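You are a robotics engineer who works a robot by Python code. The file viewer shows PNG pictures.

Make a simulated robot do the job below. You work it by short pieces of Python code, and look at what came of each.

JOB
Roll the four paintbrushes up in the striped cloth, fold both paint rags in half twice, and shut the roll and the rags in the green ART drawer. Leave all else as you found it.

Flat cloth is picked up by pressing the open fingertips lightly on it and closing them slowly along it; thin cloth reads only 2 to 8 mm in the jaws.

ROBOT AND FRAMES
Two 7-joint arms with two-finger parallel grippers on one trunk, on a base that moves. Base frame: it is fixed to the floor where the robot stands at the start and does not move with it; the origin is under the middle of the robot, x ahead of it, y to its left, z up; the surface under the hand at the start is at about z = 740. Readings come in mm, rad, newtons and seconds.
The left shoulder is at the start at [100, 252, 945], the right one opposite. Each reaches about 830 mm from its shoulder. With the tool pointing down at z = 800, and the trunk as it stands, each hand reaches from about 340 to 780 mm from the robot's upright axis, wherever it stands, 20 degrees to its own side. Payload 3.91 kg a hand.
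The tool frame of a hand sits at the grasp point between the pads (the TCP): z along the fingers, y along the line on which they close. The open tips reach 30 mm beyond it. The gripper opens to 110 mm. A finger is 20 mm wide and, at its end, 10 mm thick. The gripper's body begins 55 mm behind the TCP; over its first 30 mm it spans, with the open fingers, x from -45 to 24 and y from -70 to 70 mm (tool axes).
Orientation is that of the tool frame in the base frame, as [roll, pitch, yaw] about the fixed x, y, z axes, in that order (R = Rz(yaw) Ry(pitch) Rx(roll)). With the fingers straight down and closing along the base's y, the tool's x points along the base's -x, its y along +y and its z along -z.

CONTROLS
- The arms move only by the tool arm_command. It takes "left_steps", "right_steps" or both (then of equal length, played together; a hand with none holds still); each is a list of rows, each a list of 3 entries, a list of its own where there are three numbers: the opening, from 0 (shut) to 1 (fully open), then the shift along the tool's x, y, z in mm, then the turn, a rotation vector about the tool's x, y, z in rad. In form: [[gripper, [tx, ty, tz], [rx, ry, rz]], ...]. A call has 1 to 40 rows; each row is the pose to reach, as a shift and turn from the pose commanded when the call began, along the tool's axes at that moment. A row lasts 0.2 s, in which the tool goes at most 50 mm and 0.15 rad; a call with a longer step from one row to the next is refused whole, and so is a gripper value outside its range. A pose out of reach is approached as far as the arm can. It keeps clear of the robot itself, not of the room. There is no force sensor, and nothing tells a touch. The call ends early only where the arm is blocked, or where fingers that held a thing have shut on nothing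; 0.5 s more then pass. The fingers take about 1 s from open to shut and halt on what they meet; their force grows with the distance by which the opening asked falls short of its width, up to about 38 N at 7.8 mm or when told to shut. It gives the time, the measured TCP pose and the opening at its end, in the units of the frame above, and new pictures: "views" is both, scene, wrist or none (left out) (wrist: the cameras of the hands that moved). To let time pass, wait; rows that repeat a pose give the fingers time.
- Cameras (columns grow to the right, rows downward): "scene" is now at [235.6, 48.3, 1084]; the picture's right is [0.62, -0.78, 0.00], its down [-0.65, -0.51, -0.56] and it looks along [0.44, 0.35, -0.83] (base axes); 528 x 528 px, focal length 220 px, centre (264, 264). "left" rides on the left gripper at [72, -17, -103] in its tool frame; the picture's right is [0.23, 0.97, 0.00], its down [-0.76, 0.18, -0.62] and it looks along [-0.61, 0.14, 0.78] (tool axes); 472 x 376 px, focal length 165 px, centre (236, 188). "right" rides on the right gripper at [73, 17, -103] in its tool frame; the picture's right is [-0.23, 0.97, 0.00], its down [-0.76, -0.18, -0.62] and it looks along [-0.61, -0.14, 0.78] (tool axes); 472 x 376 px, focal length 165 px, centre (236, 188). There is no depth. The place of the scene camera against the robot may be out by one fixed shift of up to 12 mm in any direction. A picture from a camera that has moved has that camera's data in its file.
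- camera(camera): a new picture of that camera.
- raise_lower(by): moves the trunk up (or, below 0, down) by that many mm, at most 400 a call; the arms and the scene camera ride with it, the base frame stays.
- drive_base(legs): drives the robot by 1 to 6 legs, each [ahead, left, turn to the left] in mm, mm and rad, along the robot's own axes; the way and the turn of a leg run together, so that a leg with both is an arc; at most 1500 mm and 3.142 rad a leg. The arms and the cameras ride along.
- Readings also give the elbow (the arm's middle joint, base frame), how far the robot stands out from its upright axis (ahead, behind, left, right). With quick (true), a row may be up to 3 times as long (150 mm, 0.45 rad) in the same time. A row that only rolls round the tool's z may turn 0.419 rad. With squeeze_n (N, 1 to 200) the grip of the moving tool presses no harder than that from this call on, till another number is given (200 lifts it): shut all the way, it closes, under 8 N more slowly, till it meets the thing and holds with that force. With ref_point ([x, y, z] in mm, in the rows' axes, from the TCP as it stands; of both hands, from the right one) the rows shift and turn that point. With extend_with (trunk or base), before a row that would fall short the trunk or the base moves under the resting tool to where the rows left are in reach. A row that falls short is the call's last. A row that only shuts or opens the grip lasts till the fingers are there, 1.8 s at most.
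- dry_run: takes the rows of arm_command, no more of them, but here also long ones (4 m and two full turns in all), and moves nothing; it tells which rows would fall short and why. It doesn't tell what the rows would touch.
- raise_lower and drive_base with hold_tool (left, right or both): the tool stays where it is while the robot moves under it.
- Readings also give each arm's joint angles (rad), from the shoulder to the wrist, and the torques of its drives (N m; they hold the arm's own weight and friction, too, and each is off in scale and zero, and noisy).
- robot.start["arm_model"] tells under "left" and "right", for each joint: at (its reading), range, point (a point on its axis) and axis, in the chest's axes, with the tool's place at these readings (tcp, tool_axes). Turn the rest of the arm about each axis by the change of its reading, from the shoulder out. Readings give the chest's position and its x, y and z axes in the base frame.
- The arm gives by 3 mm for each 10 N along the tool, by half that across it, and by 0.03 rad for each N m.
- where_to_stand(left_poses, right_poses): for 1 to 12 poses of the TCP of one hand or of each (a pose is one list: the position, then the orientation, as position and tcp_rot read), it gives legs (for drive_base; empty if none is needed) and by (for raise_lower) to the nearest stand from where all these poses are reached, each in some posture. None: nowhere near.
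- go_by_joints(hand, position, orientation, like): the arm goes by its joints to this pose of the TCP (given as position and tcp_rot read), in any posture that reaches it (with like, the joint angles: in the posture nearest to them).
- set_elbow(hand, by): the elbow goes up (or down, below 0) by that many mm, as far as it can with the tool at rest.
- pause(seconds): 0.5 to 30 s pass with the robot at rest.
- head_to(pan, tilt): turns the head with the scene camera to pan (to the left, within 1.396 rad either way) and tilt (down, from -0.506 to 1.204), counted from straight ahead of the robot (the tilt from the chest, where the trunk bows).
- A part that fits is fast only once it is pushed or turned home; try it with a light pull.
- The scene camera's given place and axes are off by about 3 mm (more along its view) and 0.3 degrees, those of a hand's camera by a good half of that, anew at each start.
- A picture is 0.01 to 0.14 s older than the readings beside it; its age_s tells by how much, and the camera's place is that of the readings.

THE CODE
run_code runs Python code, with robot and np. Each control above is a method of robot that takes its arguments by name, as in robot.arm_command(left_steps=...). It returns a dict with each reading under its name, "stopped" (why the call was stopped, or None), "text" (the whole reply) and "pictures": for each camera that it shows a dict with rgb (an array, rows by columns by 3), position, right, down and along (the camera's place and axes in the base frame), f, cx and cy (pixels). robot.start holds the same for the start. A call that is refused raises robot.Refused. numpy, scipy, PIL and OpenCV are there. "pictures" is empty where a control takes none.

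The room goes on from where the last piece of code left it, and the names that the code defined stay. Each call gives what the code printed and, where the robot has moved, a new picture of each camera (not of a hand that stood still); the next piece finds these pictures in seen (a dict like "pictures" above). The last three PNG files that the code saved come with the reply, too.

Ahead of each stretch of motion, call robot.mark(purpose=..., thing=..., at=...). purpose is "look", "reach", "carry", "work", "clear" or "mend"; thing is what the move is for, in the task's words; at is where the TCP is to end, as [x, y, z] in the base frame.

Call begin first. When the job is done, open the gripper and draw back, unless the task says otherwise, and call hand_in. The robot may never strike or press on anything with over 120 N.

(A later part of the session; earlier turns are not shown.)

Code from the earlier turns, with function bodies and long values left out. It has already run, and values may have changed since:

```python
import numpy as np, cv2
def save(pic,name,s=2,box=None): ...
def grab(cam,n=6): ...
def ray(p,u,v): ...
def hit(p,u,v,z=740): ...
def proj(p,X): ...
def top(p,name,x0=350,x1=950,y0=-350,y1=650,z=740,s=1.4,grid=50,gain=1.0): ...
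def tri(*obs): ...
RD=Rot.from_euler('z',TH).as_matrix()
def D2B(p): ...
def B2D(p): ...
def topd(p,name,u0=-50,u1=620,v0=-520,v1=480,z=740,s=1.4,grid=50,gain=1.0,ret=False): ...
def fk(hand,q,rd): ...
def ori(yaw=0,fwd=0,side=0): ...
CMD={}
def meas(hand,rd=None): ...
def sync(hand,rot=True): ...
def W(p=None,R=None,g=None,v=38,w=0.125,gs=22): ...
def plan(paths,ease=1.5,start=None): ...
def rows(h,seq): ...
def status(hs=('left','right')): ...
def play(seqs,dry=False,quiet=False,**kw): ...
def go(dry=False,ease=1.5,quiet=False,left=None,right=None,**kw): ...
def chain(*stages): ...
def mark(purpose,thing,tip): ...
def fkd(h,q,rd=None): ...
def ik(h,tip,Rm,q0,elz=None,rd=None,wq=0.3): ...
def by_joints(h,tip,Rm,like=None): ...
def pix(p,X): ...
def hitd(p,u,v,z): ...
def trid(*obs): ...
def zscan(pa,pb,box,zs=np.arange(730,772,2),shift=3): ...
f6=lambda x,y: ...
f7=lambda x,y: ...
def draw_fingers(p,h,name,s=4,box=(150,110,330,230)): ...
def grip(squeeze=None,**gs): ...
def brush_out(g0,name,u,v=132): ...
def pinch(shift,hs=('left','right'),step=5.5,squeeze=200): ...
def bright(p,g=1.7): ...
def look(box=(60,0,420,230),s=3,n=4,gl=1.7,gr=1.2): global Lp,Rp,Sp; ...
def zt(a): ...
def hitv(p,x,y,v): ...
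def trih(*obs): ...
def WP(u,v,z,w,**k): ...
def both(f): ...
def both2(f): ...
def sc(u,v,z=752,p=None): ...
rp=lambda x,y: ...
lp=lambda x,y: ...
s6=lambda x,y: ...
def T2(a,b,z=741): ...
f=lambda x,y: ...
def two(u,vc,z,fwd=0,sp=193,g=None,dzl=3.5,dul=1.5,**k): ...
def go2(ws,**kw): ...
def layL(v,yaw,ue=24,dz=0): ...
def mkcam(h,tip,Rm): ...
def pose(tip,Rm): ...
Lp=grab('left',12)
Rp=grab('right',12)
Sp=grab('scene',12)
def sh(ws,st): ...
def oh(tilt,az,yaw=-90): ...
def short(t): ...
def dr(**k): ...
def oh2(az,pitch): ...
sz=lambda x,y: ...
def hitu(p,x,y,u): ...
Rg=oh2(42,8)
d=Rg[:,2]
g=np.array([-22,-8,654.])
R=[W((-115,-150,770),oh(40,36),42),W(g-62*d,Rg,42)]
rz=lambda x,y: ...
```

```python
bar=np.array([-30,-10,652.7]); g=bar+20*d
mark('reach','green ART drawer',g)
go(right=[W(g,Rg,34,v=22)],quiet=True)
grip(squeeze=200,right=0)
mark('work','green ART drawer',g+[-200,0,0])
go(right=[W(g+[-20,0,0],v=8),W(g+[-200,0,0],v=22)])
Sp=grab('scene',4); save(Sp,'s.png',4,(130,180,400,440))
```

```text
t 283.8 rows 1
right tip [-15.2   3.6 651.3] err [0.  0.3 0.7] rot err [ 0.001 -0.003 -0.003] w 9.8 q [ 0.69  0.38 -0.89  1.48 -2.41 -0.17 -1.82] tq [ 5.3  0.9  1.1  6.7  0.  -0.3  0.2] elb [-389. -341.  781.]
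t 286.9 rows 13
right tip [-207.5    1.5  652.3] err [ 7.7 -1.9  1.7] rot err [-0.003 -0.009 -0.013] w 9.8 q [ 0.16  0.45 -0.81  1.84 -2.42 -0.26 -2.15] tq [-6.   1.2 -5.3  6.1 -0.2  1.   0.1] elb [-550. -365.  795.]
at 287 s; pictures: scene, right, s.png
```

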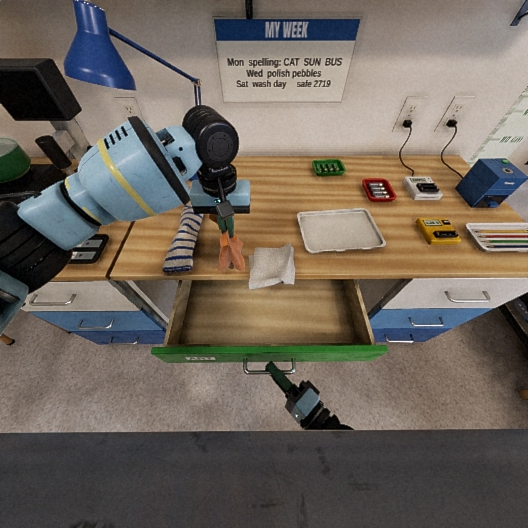

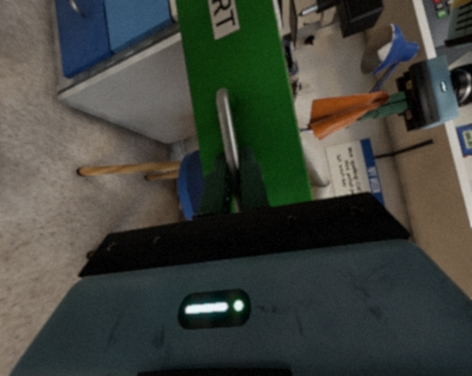

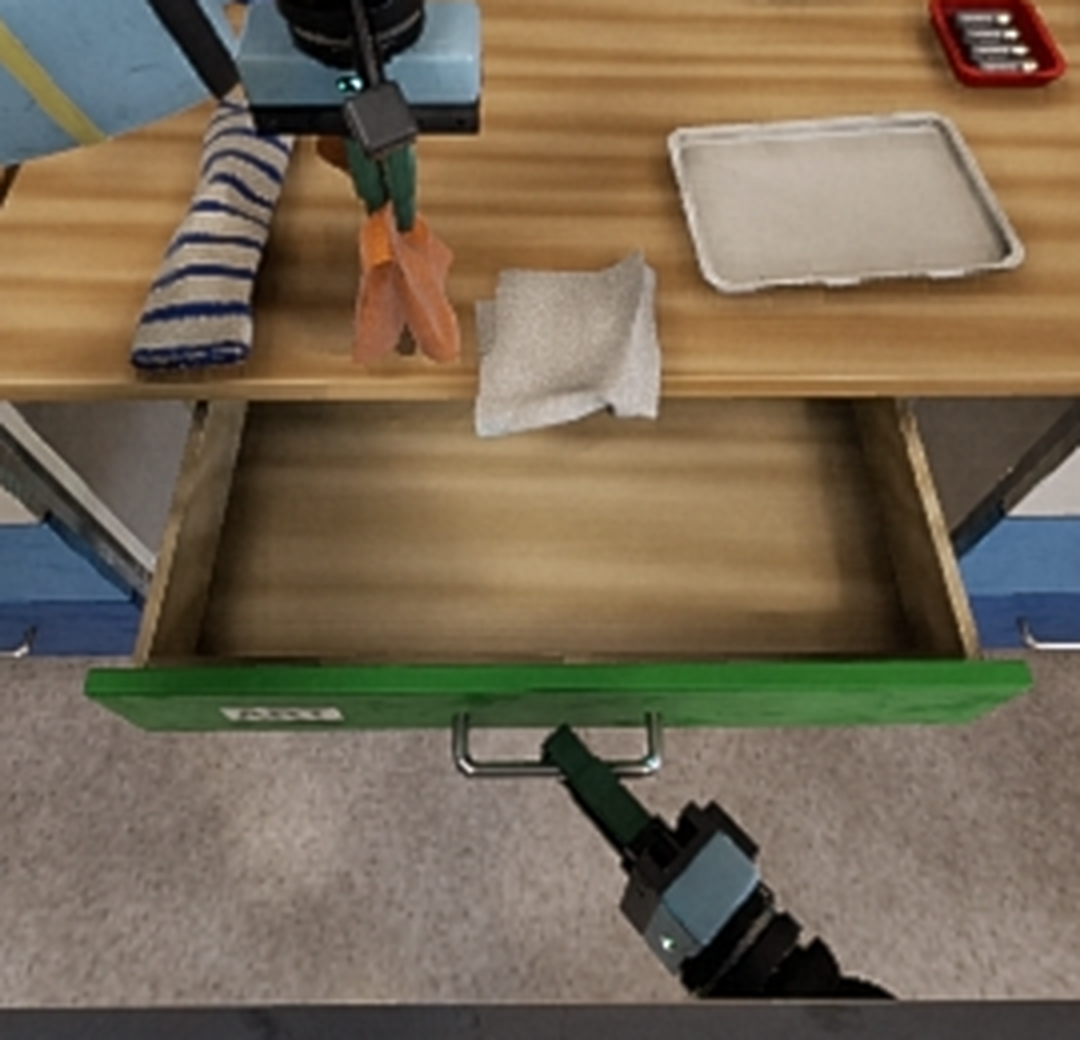

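```python
go(right=[W(g+[-205,0,0],v=5)])
sz=lambda x,y:(Sp,130+x/4,180+y/4)
print('front top',hitd(*sz(90,690),710),hitd(*sz(1030,683),710),hitd(*sz(92,672),710))
for z in (690,700): print('wall tops',z,hitd(*sz(152,660),z),hitd(*sz(208,405),z),hitd(*sz(966,655),z),hitd(*sz(897,402),z))
for z in (615,625,635): print('floor',z,hitd(*sz(198,650),z),hitd(*sz(247,405),z),hitd(*sz(915,650),z),hitd(*sz(852,402),z))
```

```text
t 287.8 rows 3
right tip [-212.2    1.8  652.3] err [ 8.  -1.6  1.7] rot err [-0.003 -0.009 -0.013] w 9.8 q [ 0.15  0.45 -0.81  1.84 -2.42 -0.27 -2.16] tq [-5.4  1.8 -5.3  7.4 -0.3  0.8  0.2] elb [-553. -366.  796.]
front top [-192.9  269.3  710. ] [-188.9 -274.6  710. ] [-182.9  271.1  710. ]
wall tops 690 [-170.6  246.3  690. ] [ 10.4 251.4 690. ] [-167.5 -251.5  690. ] [  13.1 -252.3  690. ]
wall tops 700 [-173.3  242.1  700. ] [  4.4 247.1 700. ] [-170.3 -246.7  700. ] [   7.  -247.5  700. ]
floor 615 [-143.4  247.9  615. ] [ 55.5 251.7 615. ] [-143.3 -252.7  615. ] [  58.5 -250.8  615. ]
floor 625 [-146.3  244.1  625. ] [ 49.4 247.9 625. ] [-146.1 -248.5  625. ] [  52.4 -246.6  625. ]
floor 635 [-149.1  240.3  635. ] [ 43.4 244.  635. ] [-149.  -244.2  635. ] [  46.4 -242.4  635. ]
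at 288 s; pictures: scene, right
```

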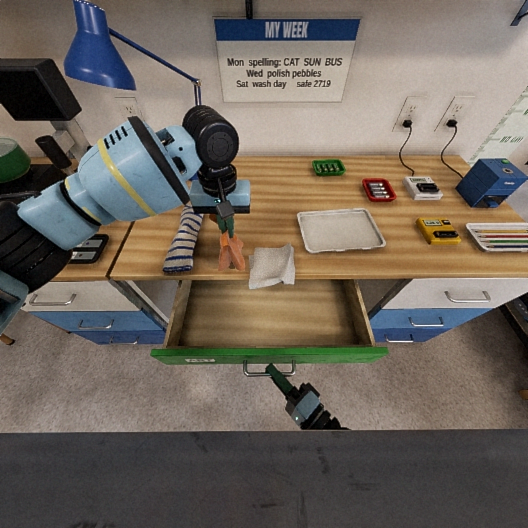

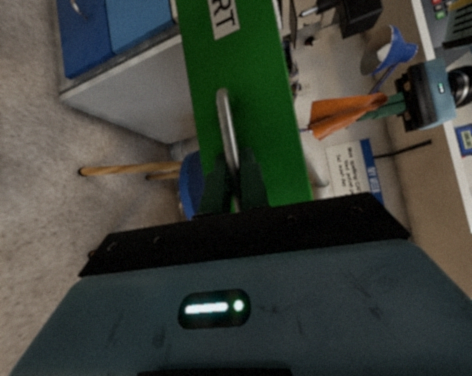

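```python
mark('work','green ART drawer',g+[-298,0,0])
try:
    go(right=[W(g+[-298,0,0],v=12)],squeeze_n=28)
except RuntimeError: pass
Sp=grab('scene',4); save(Sp,'s.png',4,(120,230,420,440))
Rp=grab('right',3); save(bright(Rp,1.4),'r.png',3,(120,40,360,240))
```

```text
t 290.1 rows 10
right tip [-305.     1.1  653. ] err [ 8.3 -2.2  2.3] rot err [-0.004 -0.011 -0.008] w 9.9 q [-0.02  0.5  -0.88  1.87 -2.49 -0.43 -2.22] tq [-8.5  2.6 -5.8  3.8 -0.4  1.6  0.1] elb [-601. -380.  824.]
at 290 s; pictures: scene, right, s.png, r.png
```

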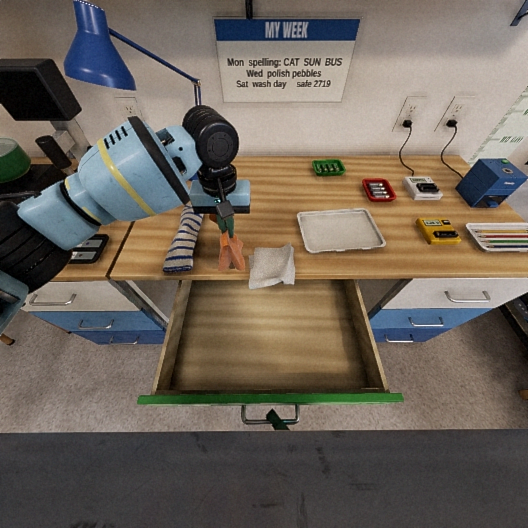

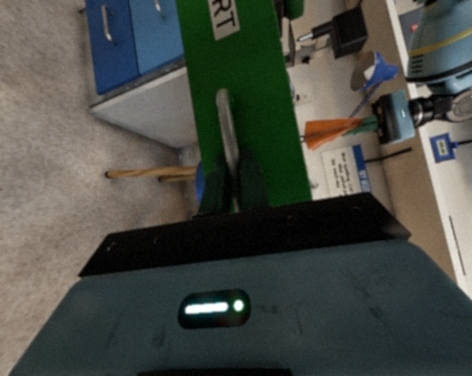

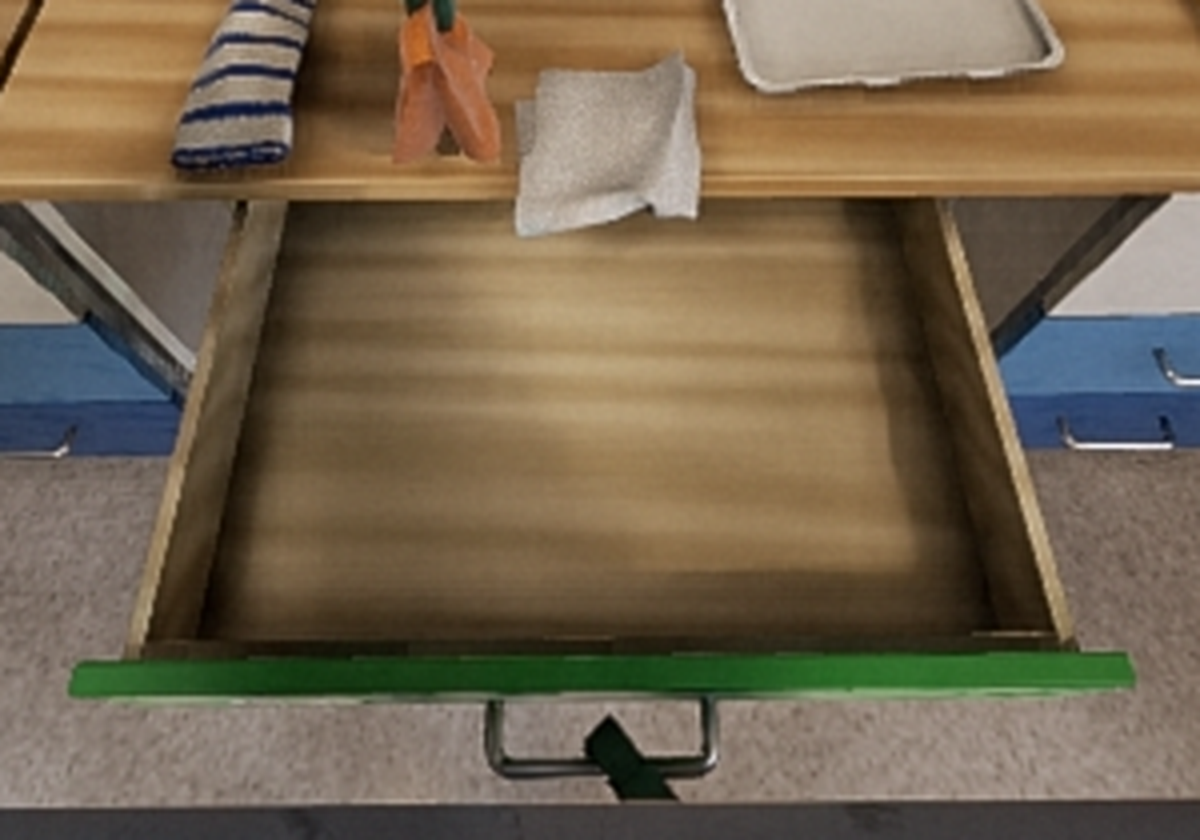

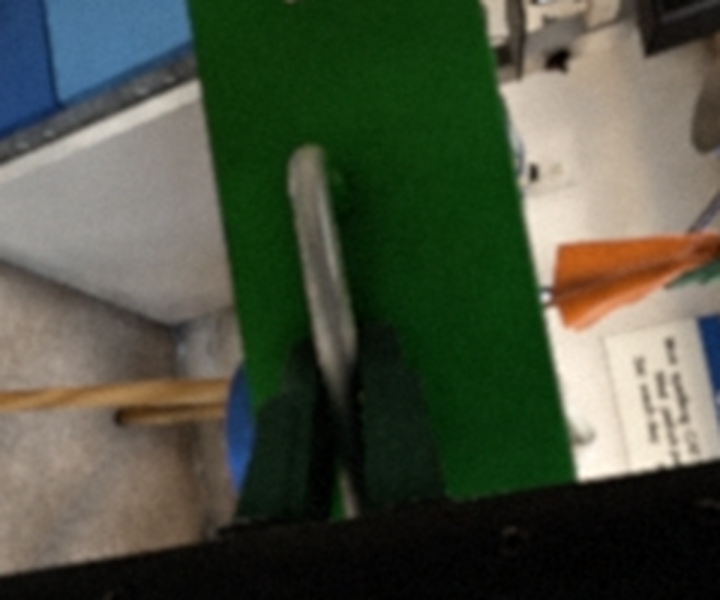

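```python
FL=628
def laydr(u,ve,FL,L=92,tilt=43):
    return [W((u,ve-105,FL+L-3),ori(0,0,-11),v=14),W((u,ve-84,FL+L-14),ori(0,0,-17),v=14),W((u,ve-56,FL+L*0.62),ori(0,0,-27),v=16),W((u,ve-28,FL+L*0.36),ori(0,0,-36),v=16),W((u,ve,FL+13),ori(0,0,-tilt),v=14)]
L=[W((-55,85,872),ori(0),v=32),W((-125,-40,862),v=34),W((-120,-175,800),ori(0,0,-4),v=30),W((-117,-212,740),ori(0,0,-8),v=20)]
print(dr(left=L+laydr(-117,-102,FL)+[W((-117,-62,FL+16),ori(0,0,-40),16),W((-120,-50,700),ori(0,0,-20))]))
gr=CMD['right'][0]+[8,0,0]
mark('carry','orange paint rag',(-117,-212,740))
if 'every' in dr(left=L)[1]:
    go(left=L,right=[W(gr)])
    look(box=(0,0,472,376),s=2.3,gl=1.8,gr=1.4)
    save(Sp,'s.png',4,(120,200,420,440))
```

```text
(33, "left hand would fall short: row 15, 16, 17, 18 (row 15: the arm would meet the robot's body; short by 22.0 mm and 0.017 rad; another posture of the arm reaches the last pose; with extend_with the robot looks for a place from which")
at 290 s; pictures: scene
```

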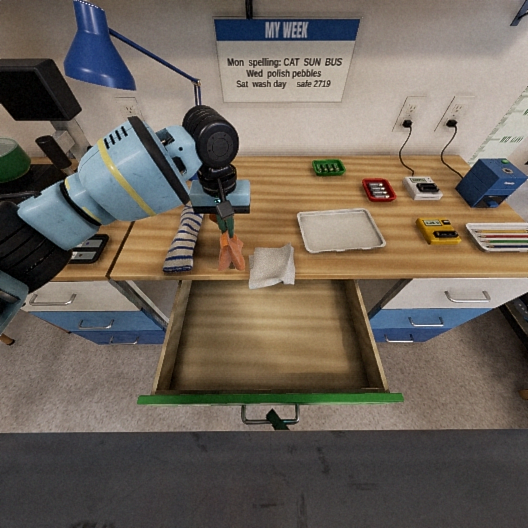

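```python
def laydr(u,ve,FL,L=92,tilt=43,t0=20):
    f=lambda a: ori(0,0,-(t0+(tilt-t0)*a))
    return [W((u,ve-103,FL+L-3),f(0.08),v=14),W((u,ve-82,FL+L-15),f(0.25),v=14),W((u,ve-55,FL+L*0.62),f(0.5),v=16),W((u,ve-27,FL+L*0.36),f(0.78),v=16),W((u,ve,FL+13),f(1),v=14)]
for t0,ve in [(16,-98),(20,-98),(24,-98)]:
    L=[W((-55,85,872),ori(0),v=32),W((-122,-40,862),ori(0,0,-6),v=34),W((-117,-165,800),ori(0,0,-t0+3),v=30),W((-115,ve-108,740),ori(0,0,-t0),v=20)]
    print(t0,dr(left=L+laydr(-115,ve,FL,t0=t0)+[W((-115,ve+40,FL+16),ori(0,0,-40),16),W((-120,-50,700),ori(0,0,-20))]))
```

```text
16 (32, 'every row is in reach')
20 (32, 'every row is in reach')
24 (32, 'every row is in reach')
at 290 s; pictures: scene
```

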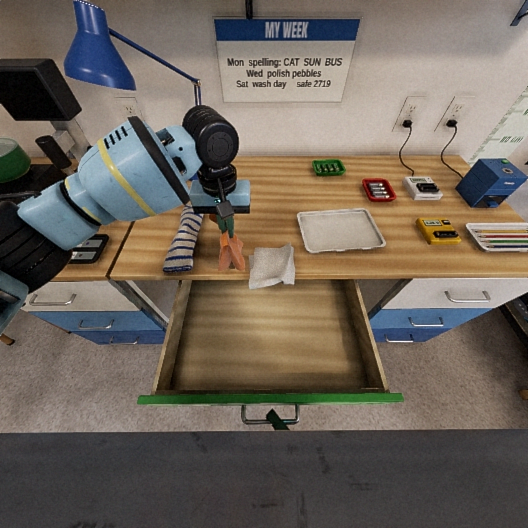

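```python
t0=16; ve=-94
L=[W((-55,85,872),ori(0),v=32),W((-122,-40,862),ori(0,0,-6),v=34),W((-117,-160,800),ori(0,0,-t0+3),v=30),W((-115,ve-108,740),ori(0,0,-t0),v=20)]
mark('carry','orange paint rag',(-115,ve,FL+13))
go(left=L,right=[W(gr)])
look(box=(0,0,472,376),s=2.3,gl=1.8,gr=1.4)
save(Sp,'s.png',4,(150,200,450,440))
```

```text
t 294.0 rows 17
left tip [-114.8 -202.2  739.6] err [ 0.2 -0.2 -0.4] rot err [ 0.002  0.002 -0.004] w 3.4 q [ 1.66 -0.22 -1.51  1.27  1.14 -1.32  1.47] tq [16.  -5.2  6.9  2.5 -0.   0.2  0.1] elb [-171.  162.  957.]
right tip [-305.1    1.3  652.9] err [ 0.2 -2.1  2.2] rot err [-0.003 -0.006 -0.003] w 9.9 q [-0.02  0.5  -0.88  1.88 -2.48 -0.42 -2.22] tq [-3.5  1.9 -2.7  4.4  0.2  0.8  0.1] elb [-600. -381.  823.]
at 294 s; pictures: scene, left, r.png, l.png, s.png
```

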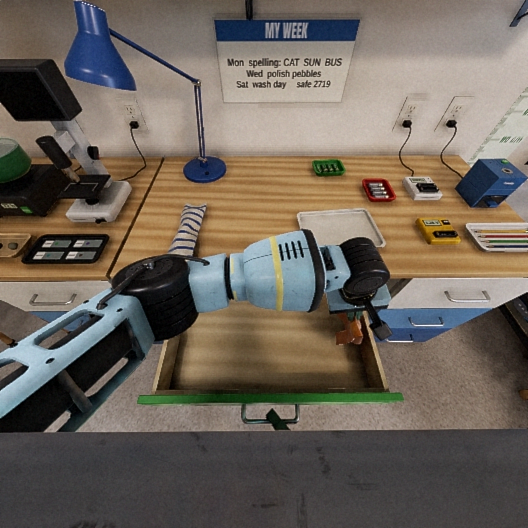

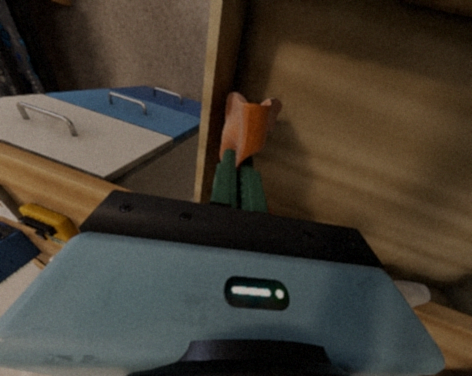

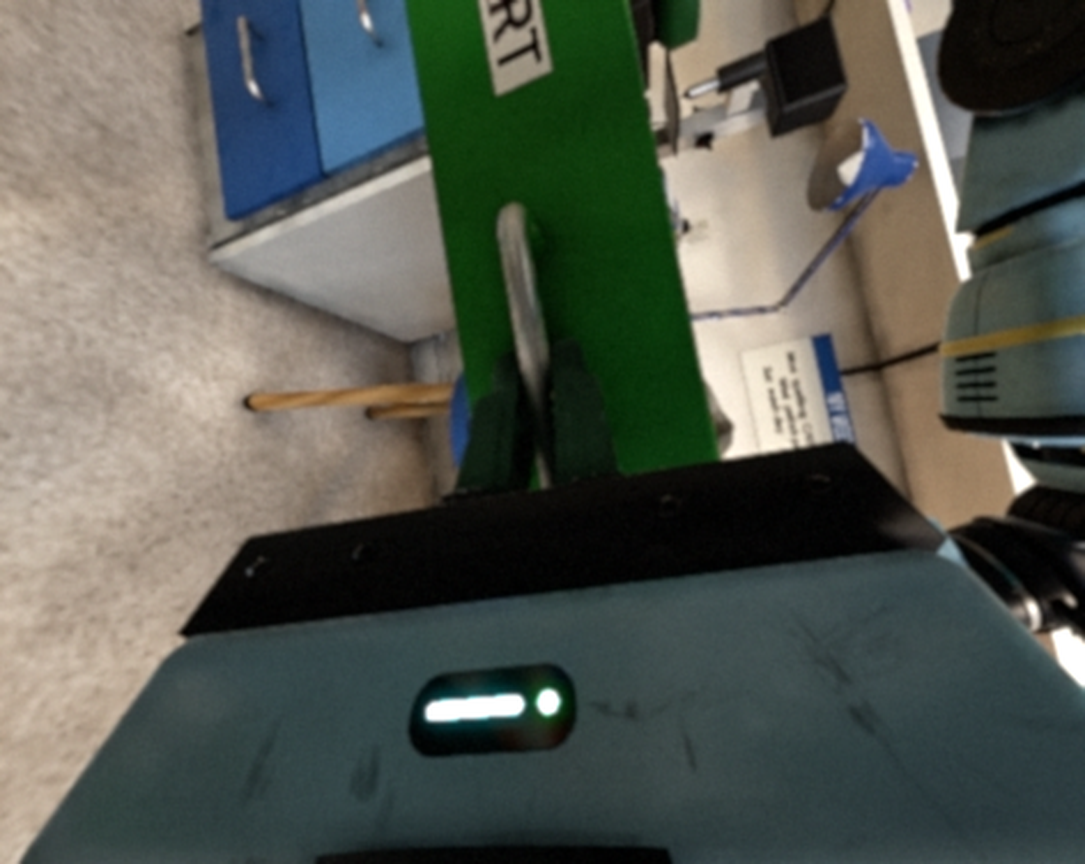

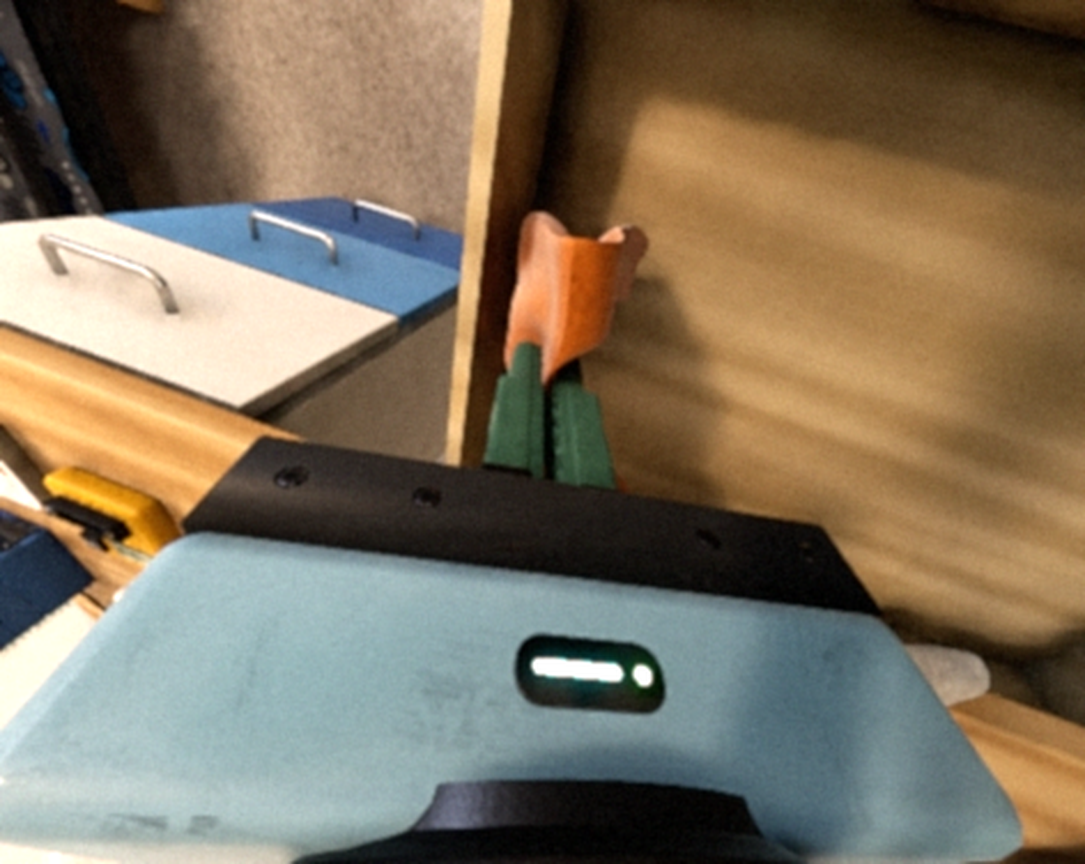

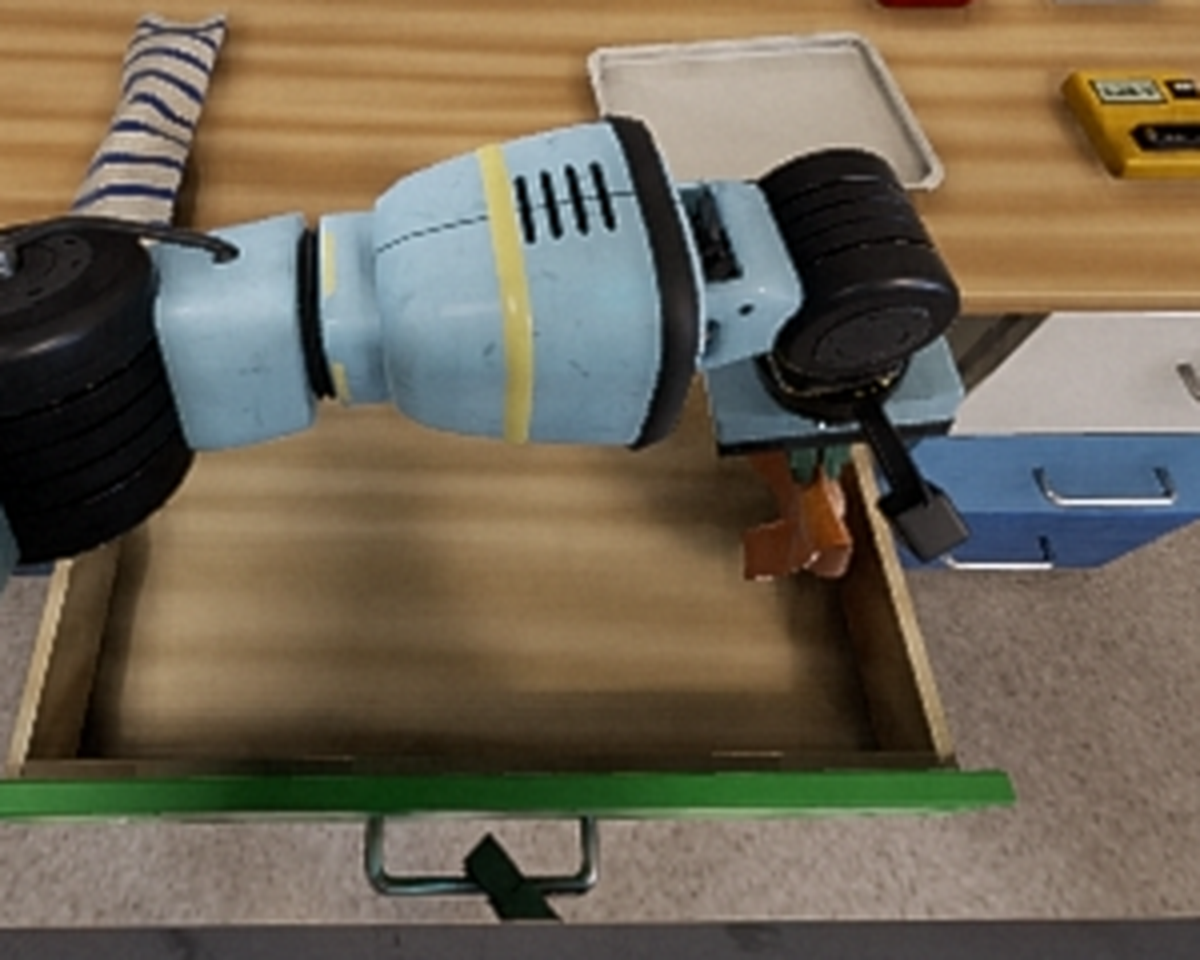

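```python
sz=lambda x,y:(Sp,150+x/4,200+y/4); lz=lambda x,y:(Lp,x/2.3,y/2.3)
for z in (610,620,630,640,650): print(z,hitd(*lz(568,30),z),hitd(*lz(541,200),z),hitd(*sz(880,748),z),hitd(*sz(846,605),z))
for z in (690,700): print('top',z,hitd(*lz(503,80),z),hitd(*sz(915,690),z))
print('front-floor line',[ (z,hitd(*lz(1000,28),z)[0],hitd(*sz(500,757),z)[0]) for z in (620,630,640)])
print('left corner',trid(sz(746,578),lz(640,228)),trid(sz(745,532),lz(625,298)),'right',trid(sz(835,575),lz(540,213)))
Lp=grab('left',10); Sp=grab('scene',10)
save(bright(Lp,2.0),'l.png',8,(200,75,320,225)); save(bright(Sp,1.4),'s.png',14,(325,300,385,355))
```

```text
610 [-227.7 -253.5  610. ] [-154.3 -250.4  610. ] [-252.4 -255.9  610. ] [-166.  -256.7  610. ]
620 [-226.1 -250.7  620. ] [-155.5 -247.8  620. ] [-253.5 -251.7  620. ] [-168.5 -252.4  620. ]
630 [-224.6 -248.   630. ] [-156.7 -245.2  630. ] [-254.6 -247.4  630. ] [-171.  -248.2  630. ]
640 [-223.  -245.3  640. ] [-158.  -242.6  640. ] [-255.7 -243.2  640. ] [-173.4 -244.   640. ]
650 [-221.4 -242.6  650. ] [-159.2 -240.   650. ] [-256.8 -239.   650. ] [-175.9 -239.7  650. ]
top 690 [-198.  -252.8  690. ] [-232.2 -250.1  690. ]
top 700 [-197.4 -248.9  700. ] [-233.8 -245.4  700. ]
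front-floor line [(620, np.float64(-257.4), np.float64(-258.5)), (630, np.float64(-254.6), np.float64(-259.5)), (640, np.float64(-251.8), np.float64(-260.6))]
left corner (array([-155.6, -186.1,  629.5]), [2.5, 2.5]) (array([-128.4, -182.2,  654. ]), [1.5, 1.5]) right (array([-151.4, -244.2,  632.4]), [0.9, 0.9])
at 294 s; pictures: l.png, s.png
```

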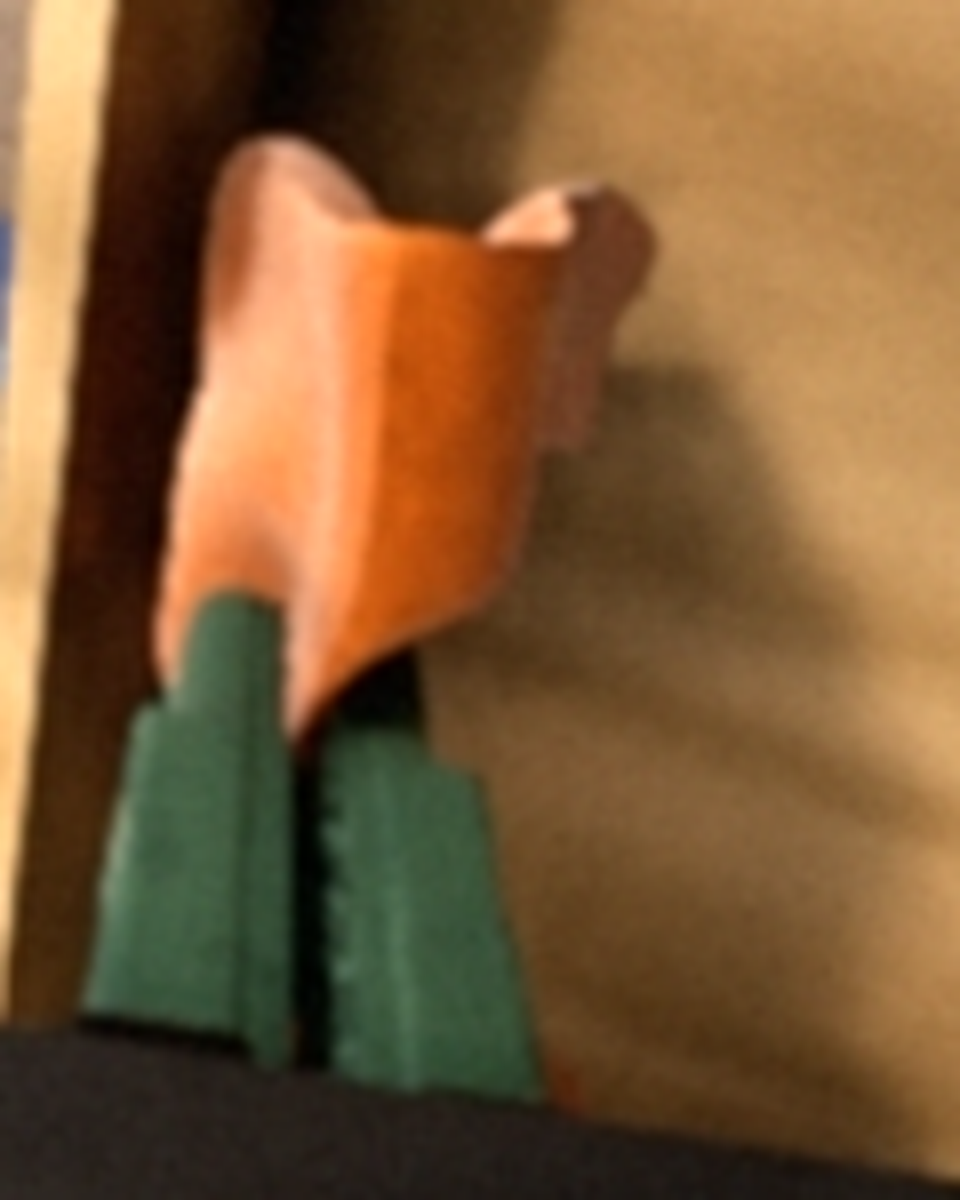

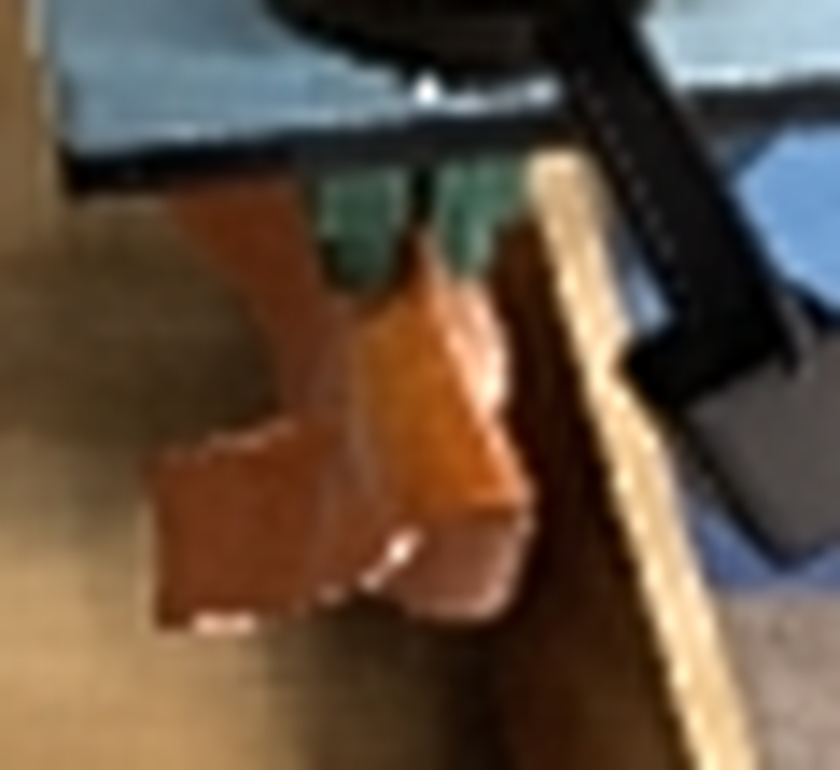

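```python
u=-115
L=[W((u,-180,733),ori(0,0,-19),v=12),W((u,-150,710),ori(0,0,-26),v=14),W((u,-116,678),ori(0,0,-35),v=16),W((u,-80,641),ori(0,0,-43),v=14)]
go(left=L)
look(box=(0,0,472,376),s=2.3,gl=1.8,gr=1.4)
save(bright(Sp,1.3),'r.png',6,(230,260,400,410))
```

```text
t 297.5 rows 14
left tip [-115.3  -80.1  640.9] err [-0.3 -0.1 -0.1] rot err [ 0.002 -0.004 -0.004] w 3.3 q [ 1.34  0.35 -1.49  1.6   1.16 -0.7   1.11] tq [14.4 -1.9  6.6  4.1  0.1  0.5  0.1] elb [-223.  350.  871.]
at 298 s; pictures: scene, left, l.png, r.png
```

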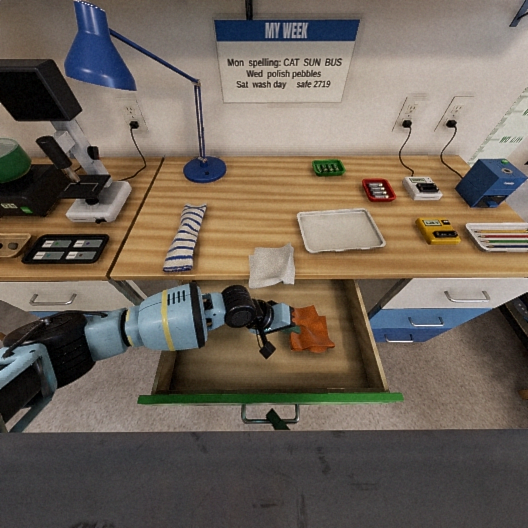

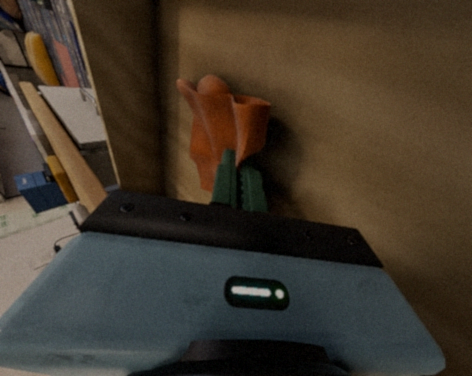

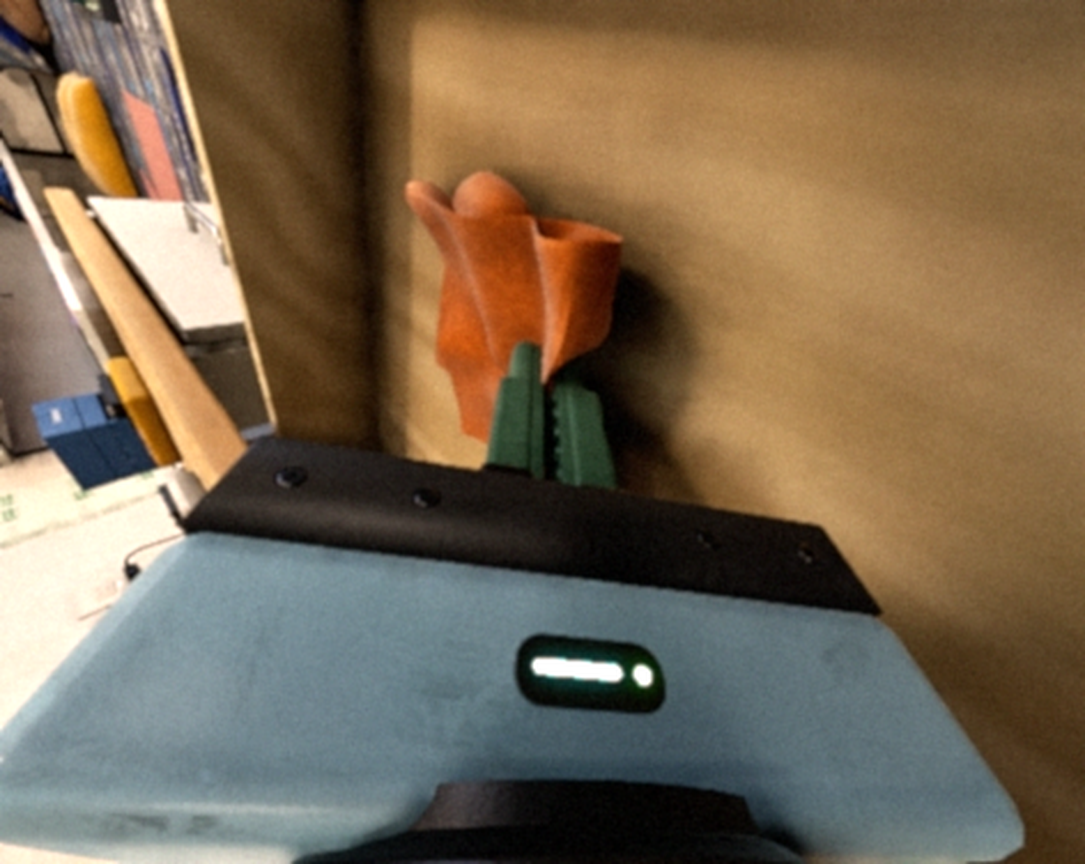

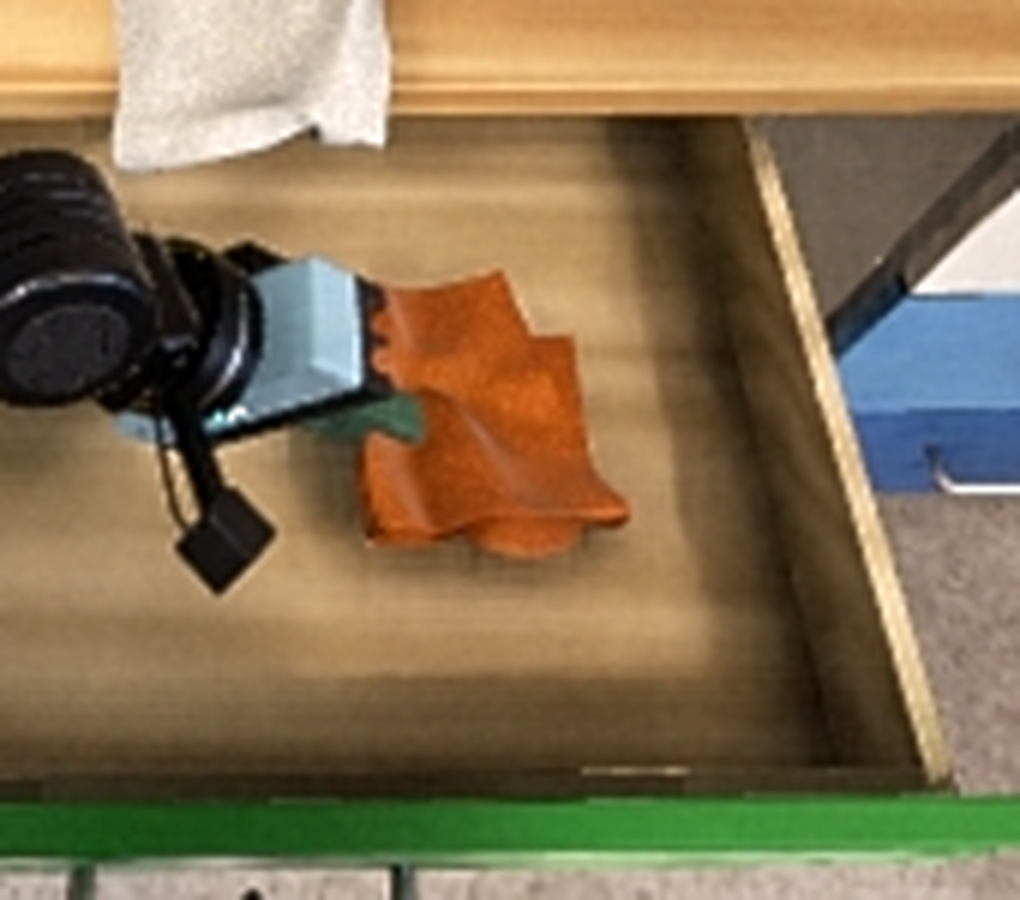

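```python
Lp=grab('left',12); Sp=grab('scene',12)
save(bright(Lp,2.2),'l.png',7,(160,60,310,230))
topd(bright(Sp,1.4),'top.png',-210,0,-230,0,z=632,s=4.5,grid=25)
topd(bright(Lp,2.2),'topl.png',-210,0,-230,0,z=632,s=4.5,grid=25)
sz=lambda x,y:(Sp,230+x/6,260+y/6)
print('top near corner',trid(sz(628,515),lz(410,186)),'bump',trid(sz(530,555),lz(487,172)),'spine near',trid(sz(368,542),lz(620,238)),'ridge',trid(sz(435,535),lz(533,216)))
```

```text
top near corner (array([-157., -177.,  638.]), [2.0, 2.0]) bump (array([-172.7, -132.1,  633.9]), [2.4, 2.4]) spine near (array([-171.6,  -59.3,  649.7]), [1.9, 1.9]) ridge (array([-169.3,  -87.7,  653.6]), [2.3, 2.3])
at 298 s; pictures: l.png, top.png, topl.png
```

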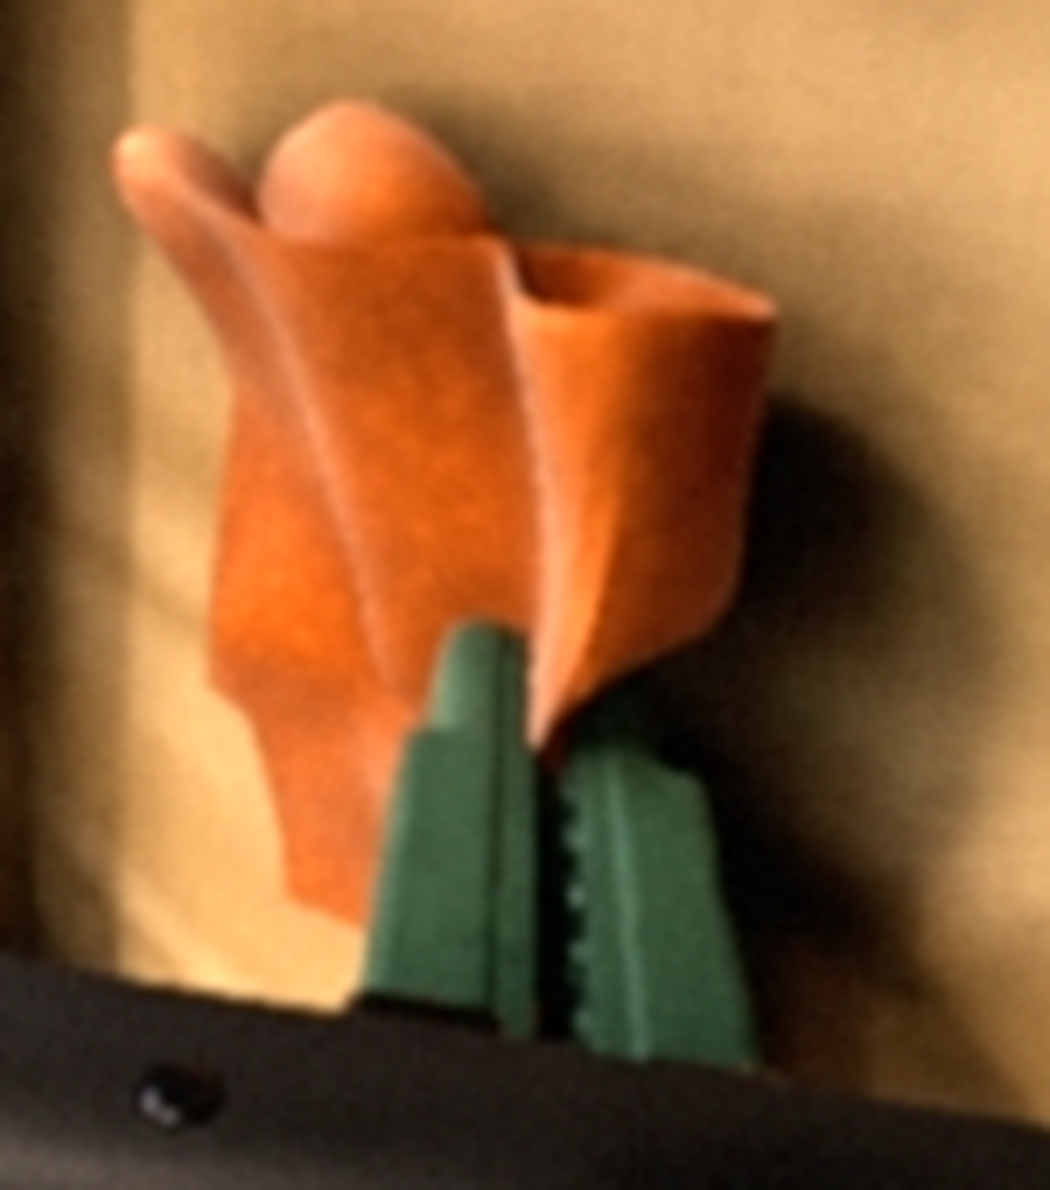

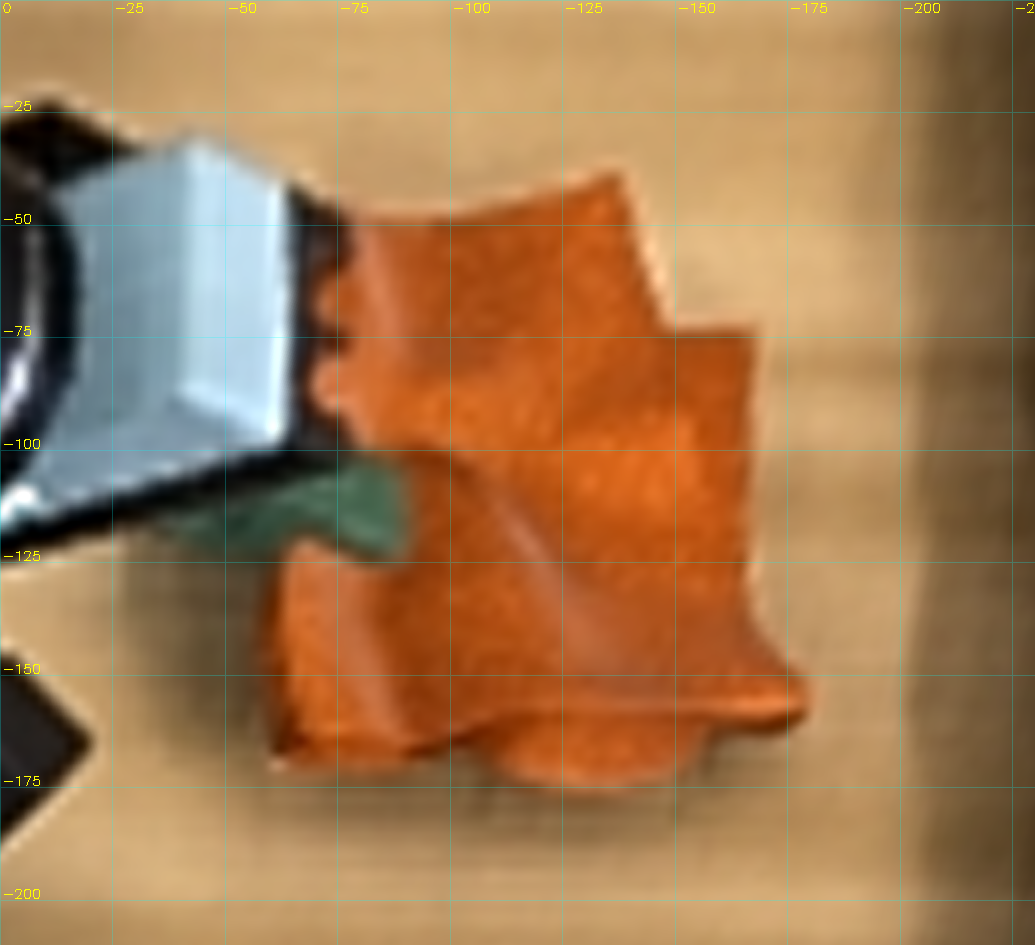

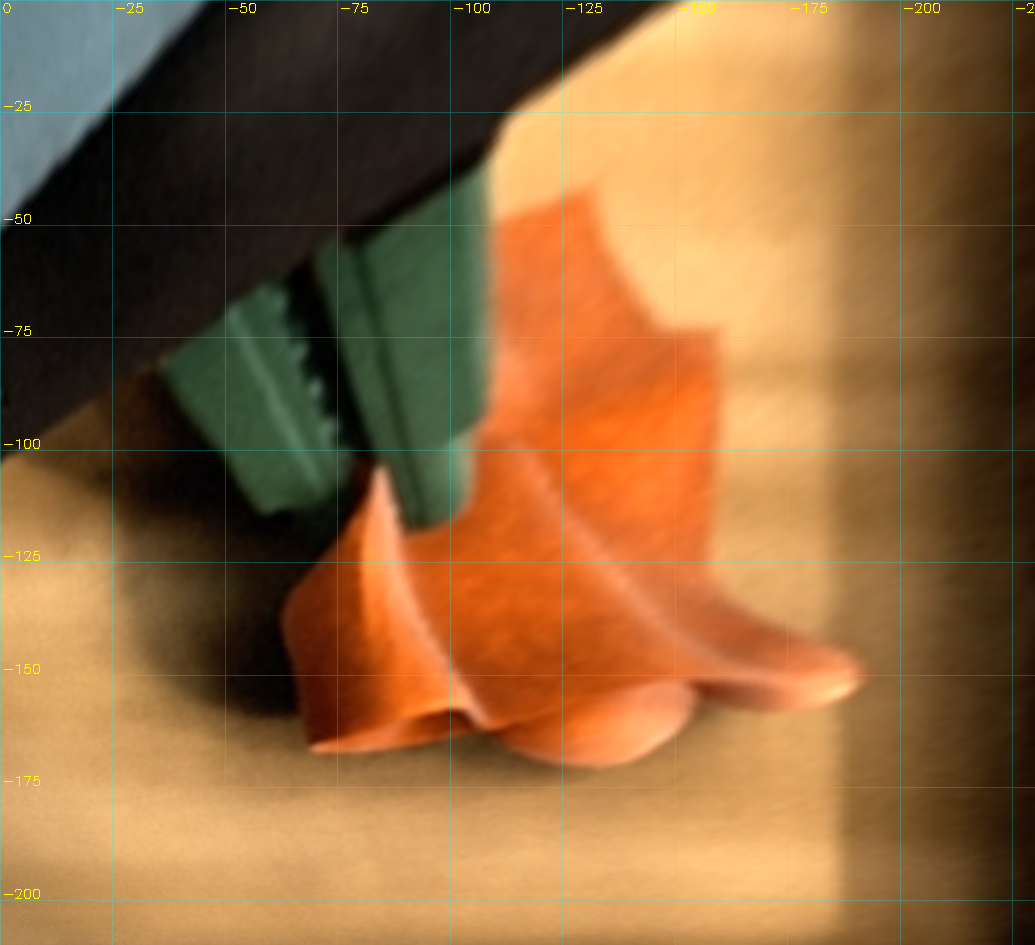

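```python
def fg(P,w,tilt,yaw,v=-10,**k):
    n=np.array([np.cos(np.radians(tilt)),0,np.sin(np.radians(tilt))])
    return W(np.array([P[0],v,P[1]])+n*w/2,ori(yaw,tilt),w,**k)
rel=[W((-115,-78,643),g=18,gs=6),W((-115,-35,646),ori(0,0,-40),22,v=14),W((-118,-22,690),ori(0,5,-25),30,v=24)]
for yaw in (90,-90):
  for tilt in (45,55,65):
    L=rel+[W((-110,-10,745),ori(yaw*0.5,tilt*0.55,-8),50),fg((-62,726),62,tilt,yaw),fg((-25,712),62,tilt,yaw),fg((-3,714),62,tilt,yaw),fg((-1,740),50,tilt,yaw),fg((0,743),2,tilt,yaw),W((-10,-10,800),ori(yaw,30)),W((-60,-10,860),ori(yaw*0.7,5))]
    print(yaw,tilt,dr(left=L))
```

```text
90 45 (35, 'every row is in reach')
90 55 (37, 'every row is in reach')
90 65 (39, 'every row is in reach')
-90 45 (37, 'every row is in reach')
-90 55 (39, 'every row is in reach')
-90 65 (41, 'every row is in reach')
at 298 s; pictures: scene
```

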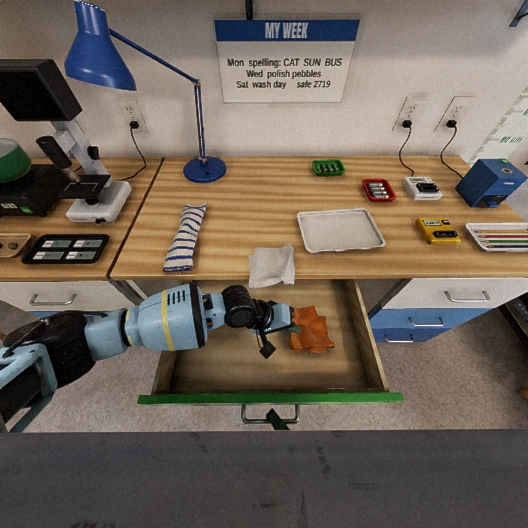

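```python
mark('clear','orange paint rag',(-118,-22,700))
rel=[W((-115,-78,643),g=18,gs=6),W((-115,-35,646),ori(0,0,-40),22,v=14),W((-118,-22,700),ori(0,3,-24),36,v=24)]
go(left=rel)
Lp=grab('left',10); Sp=grab('scene',10)
save(bright(Lp,2.2),'l.png',5,(90,40,310,230))
topd(bright(Sp,1.4),'top.png',-210,0,-230,0,z=632,s=4.5,grid=25)
topd(bright(Lp,2.2),'topl.png',-210,0,-230,0,z=632,s=4.5,grid=25)
```

```text
t 300.5 rows 11
left tip [-117.9  -21.2  699.8] err [ 0.1  0.8 -0.2] rot err [-0.002 -0.004  0.002] w 34.8 q [ 1.53  0.41 -1.52  1.87  1.02 -1.13  1.44] tq [15.6 -1.8  7.   3.4 -0.   0.2  0.1] elb [-192.  370.  922.]
at 301 s; pictures: scene, left, l.png, top.png, topl.png
```

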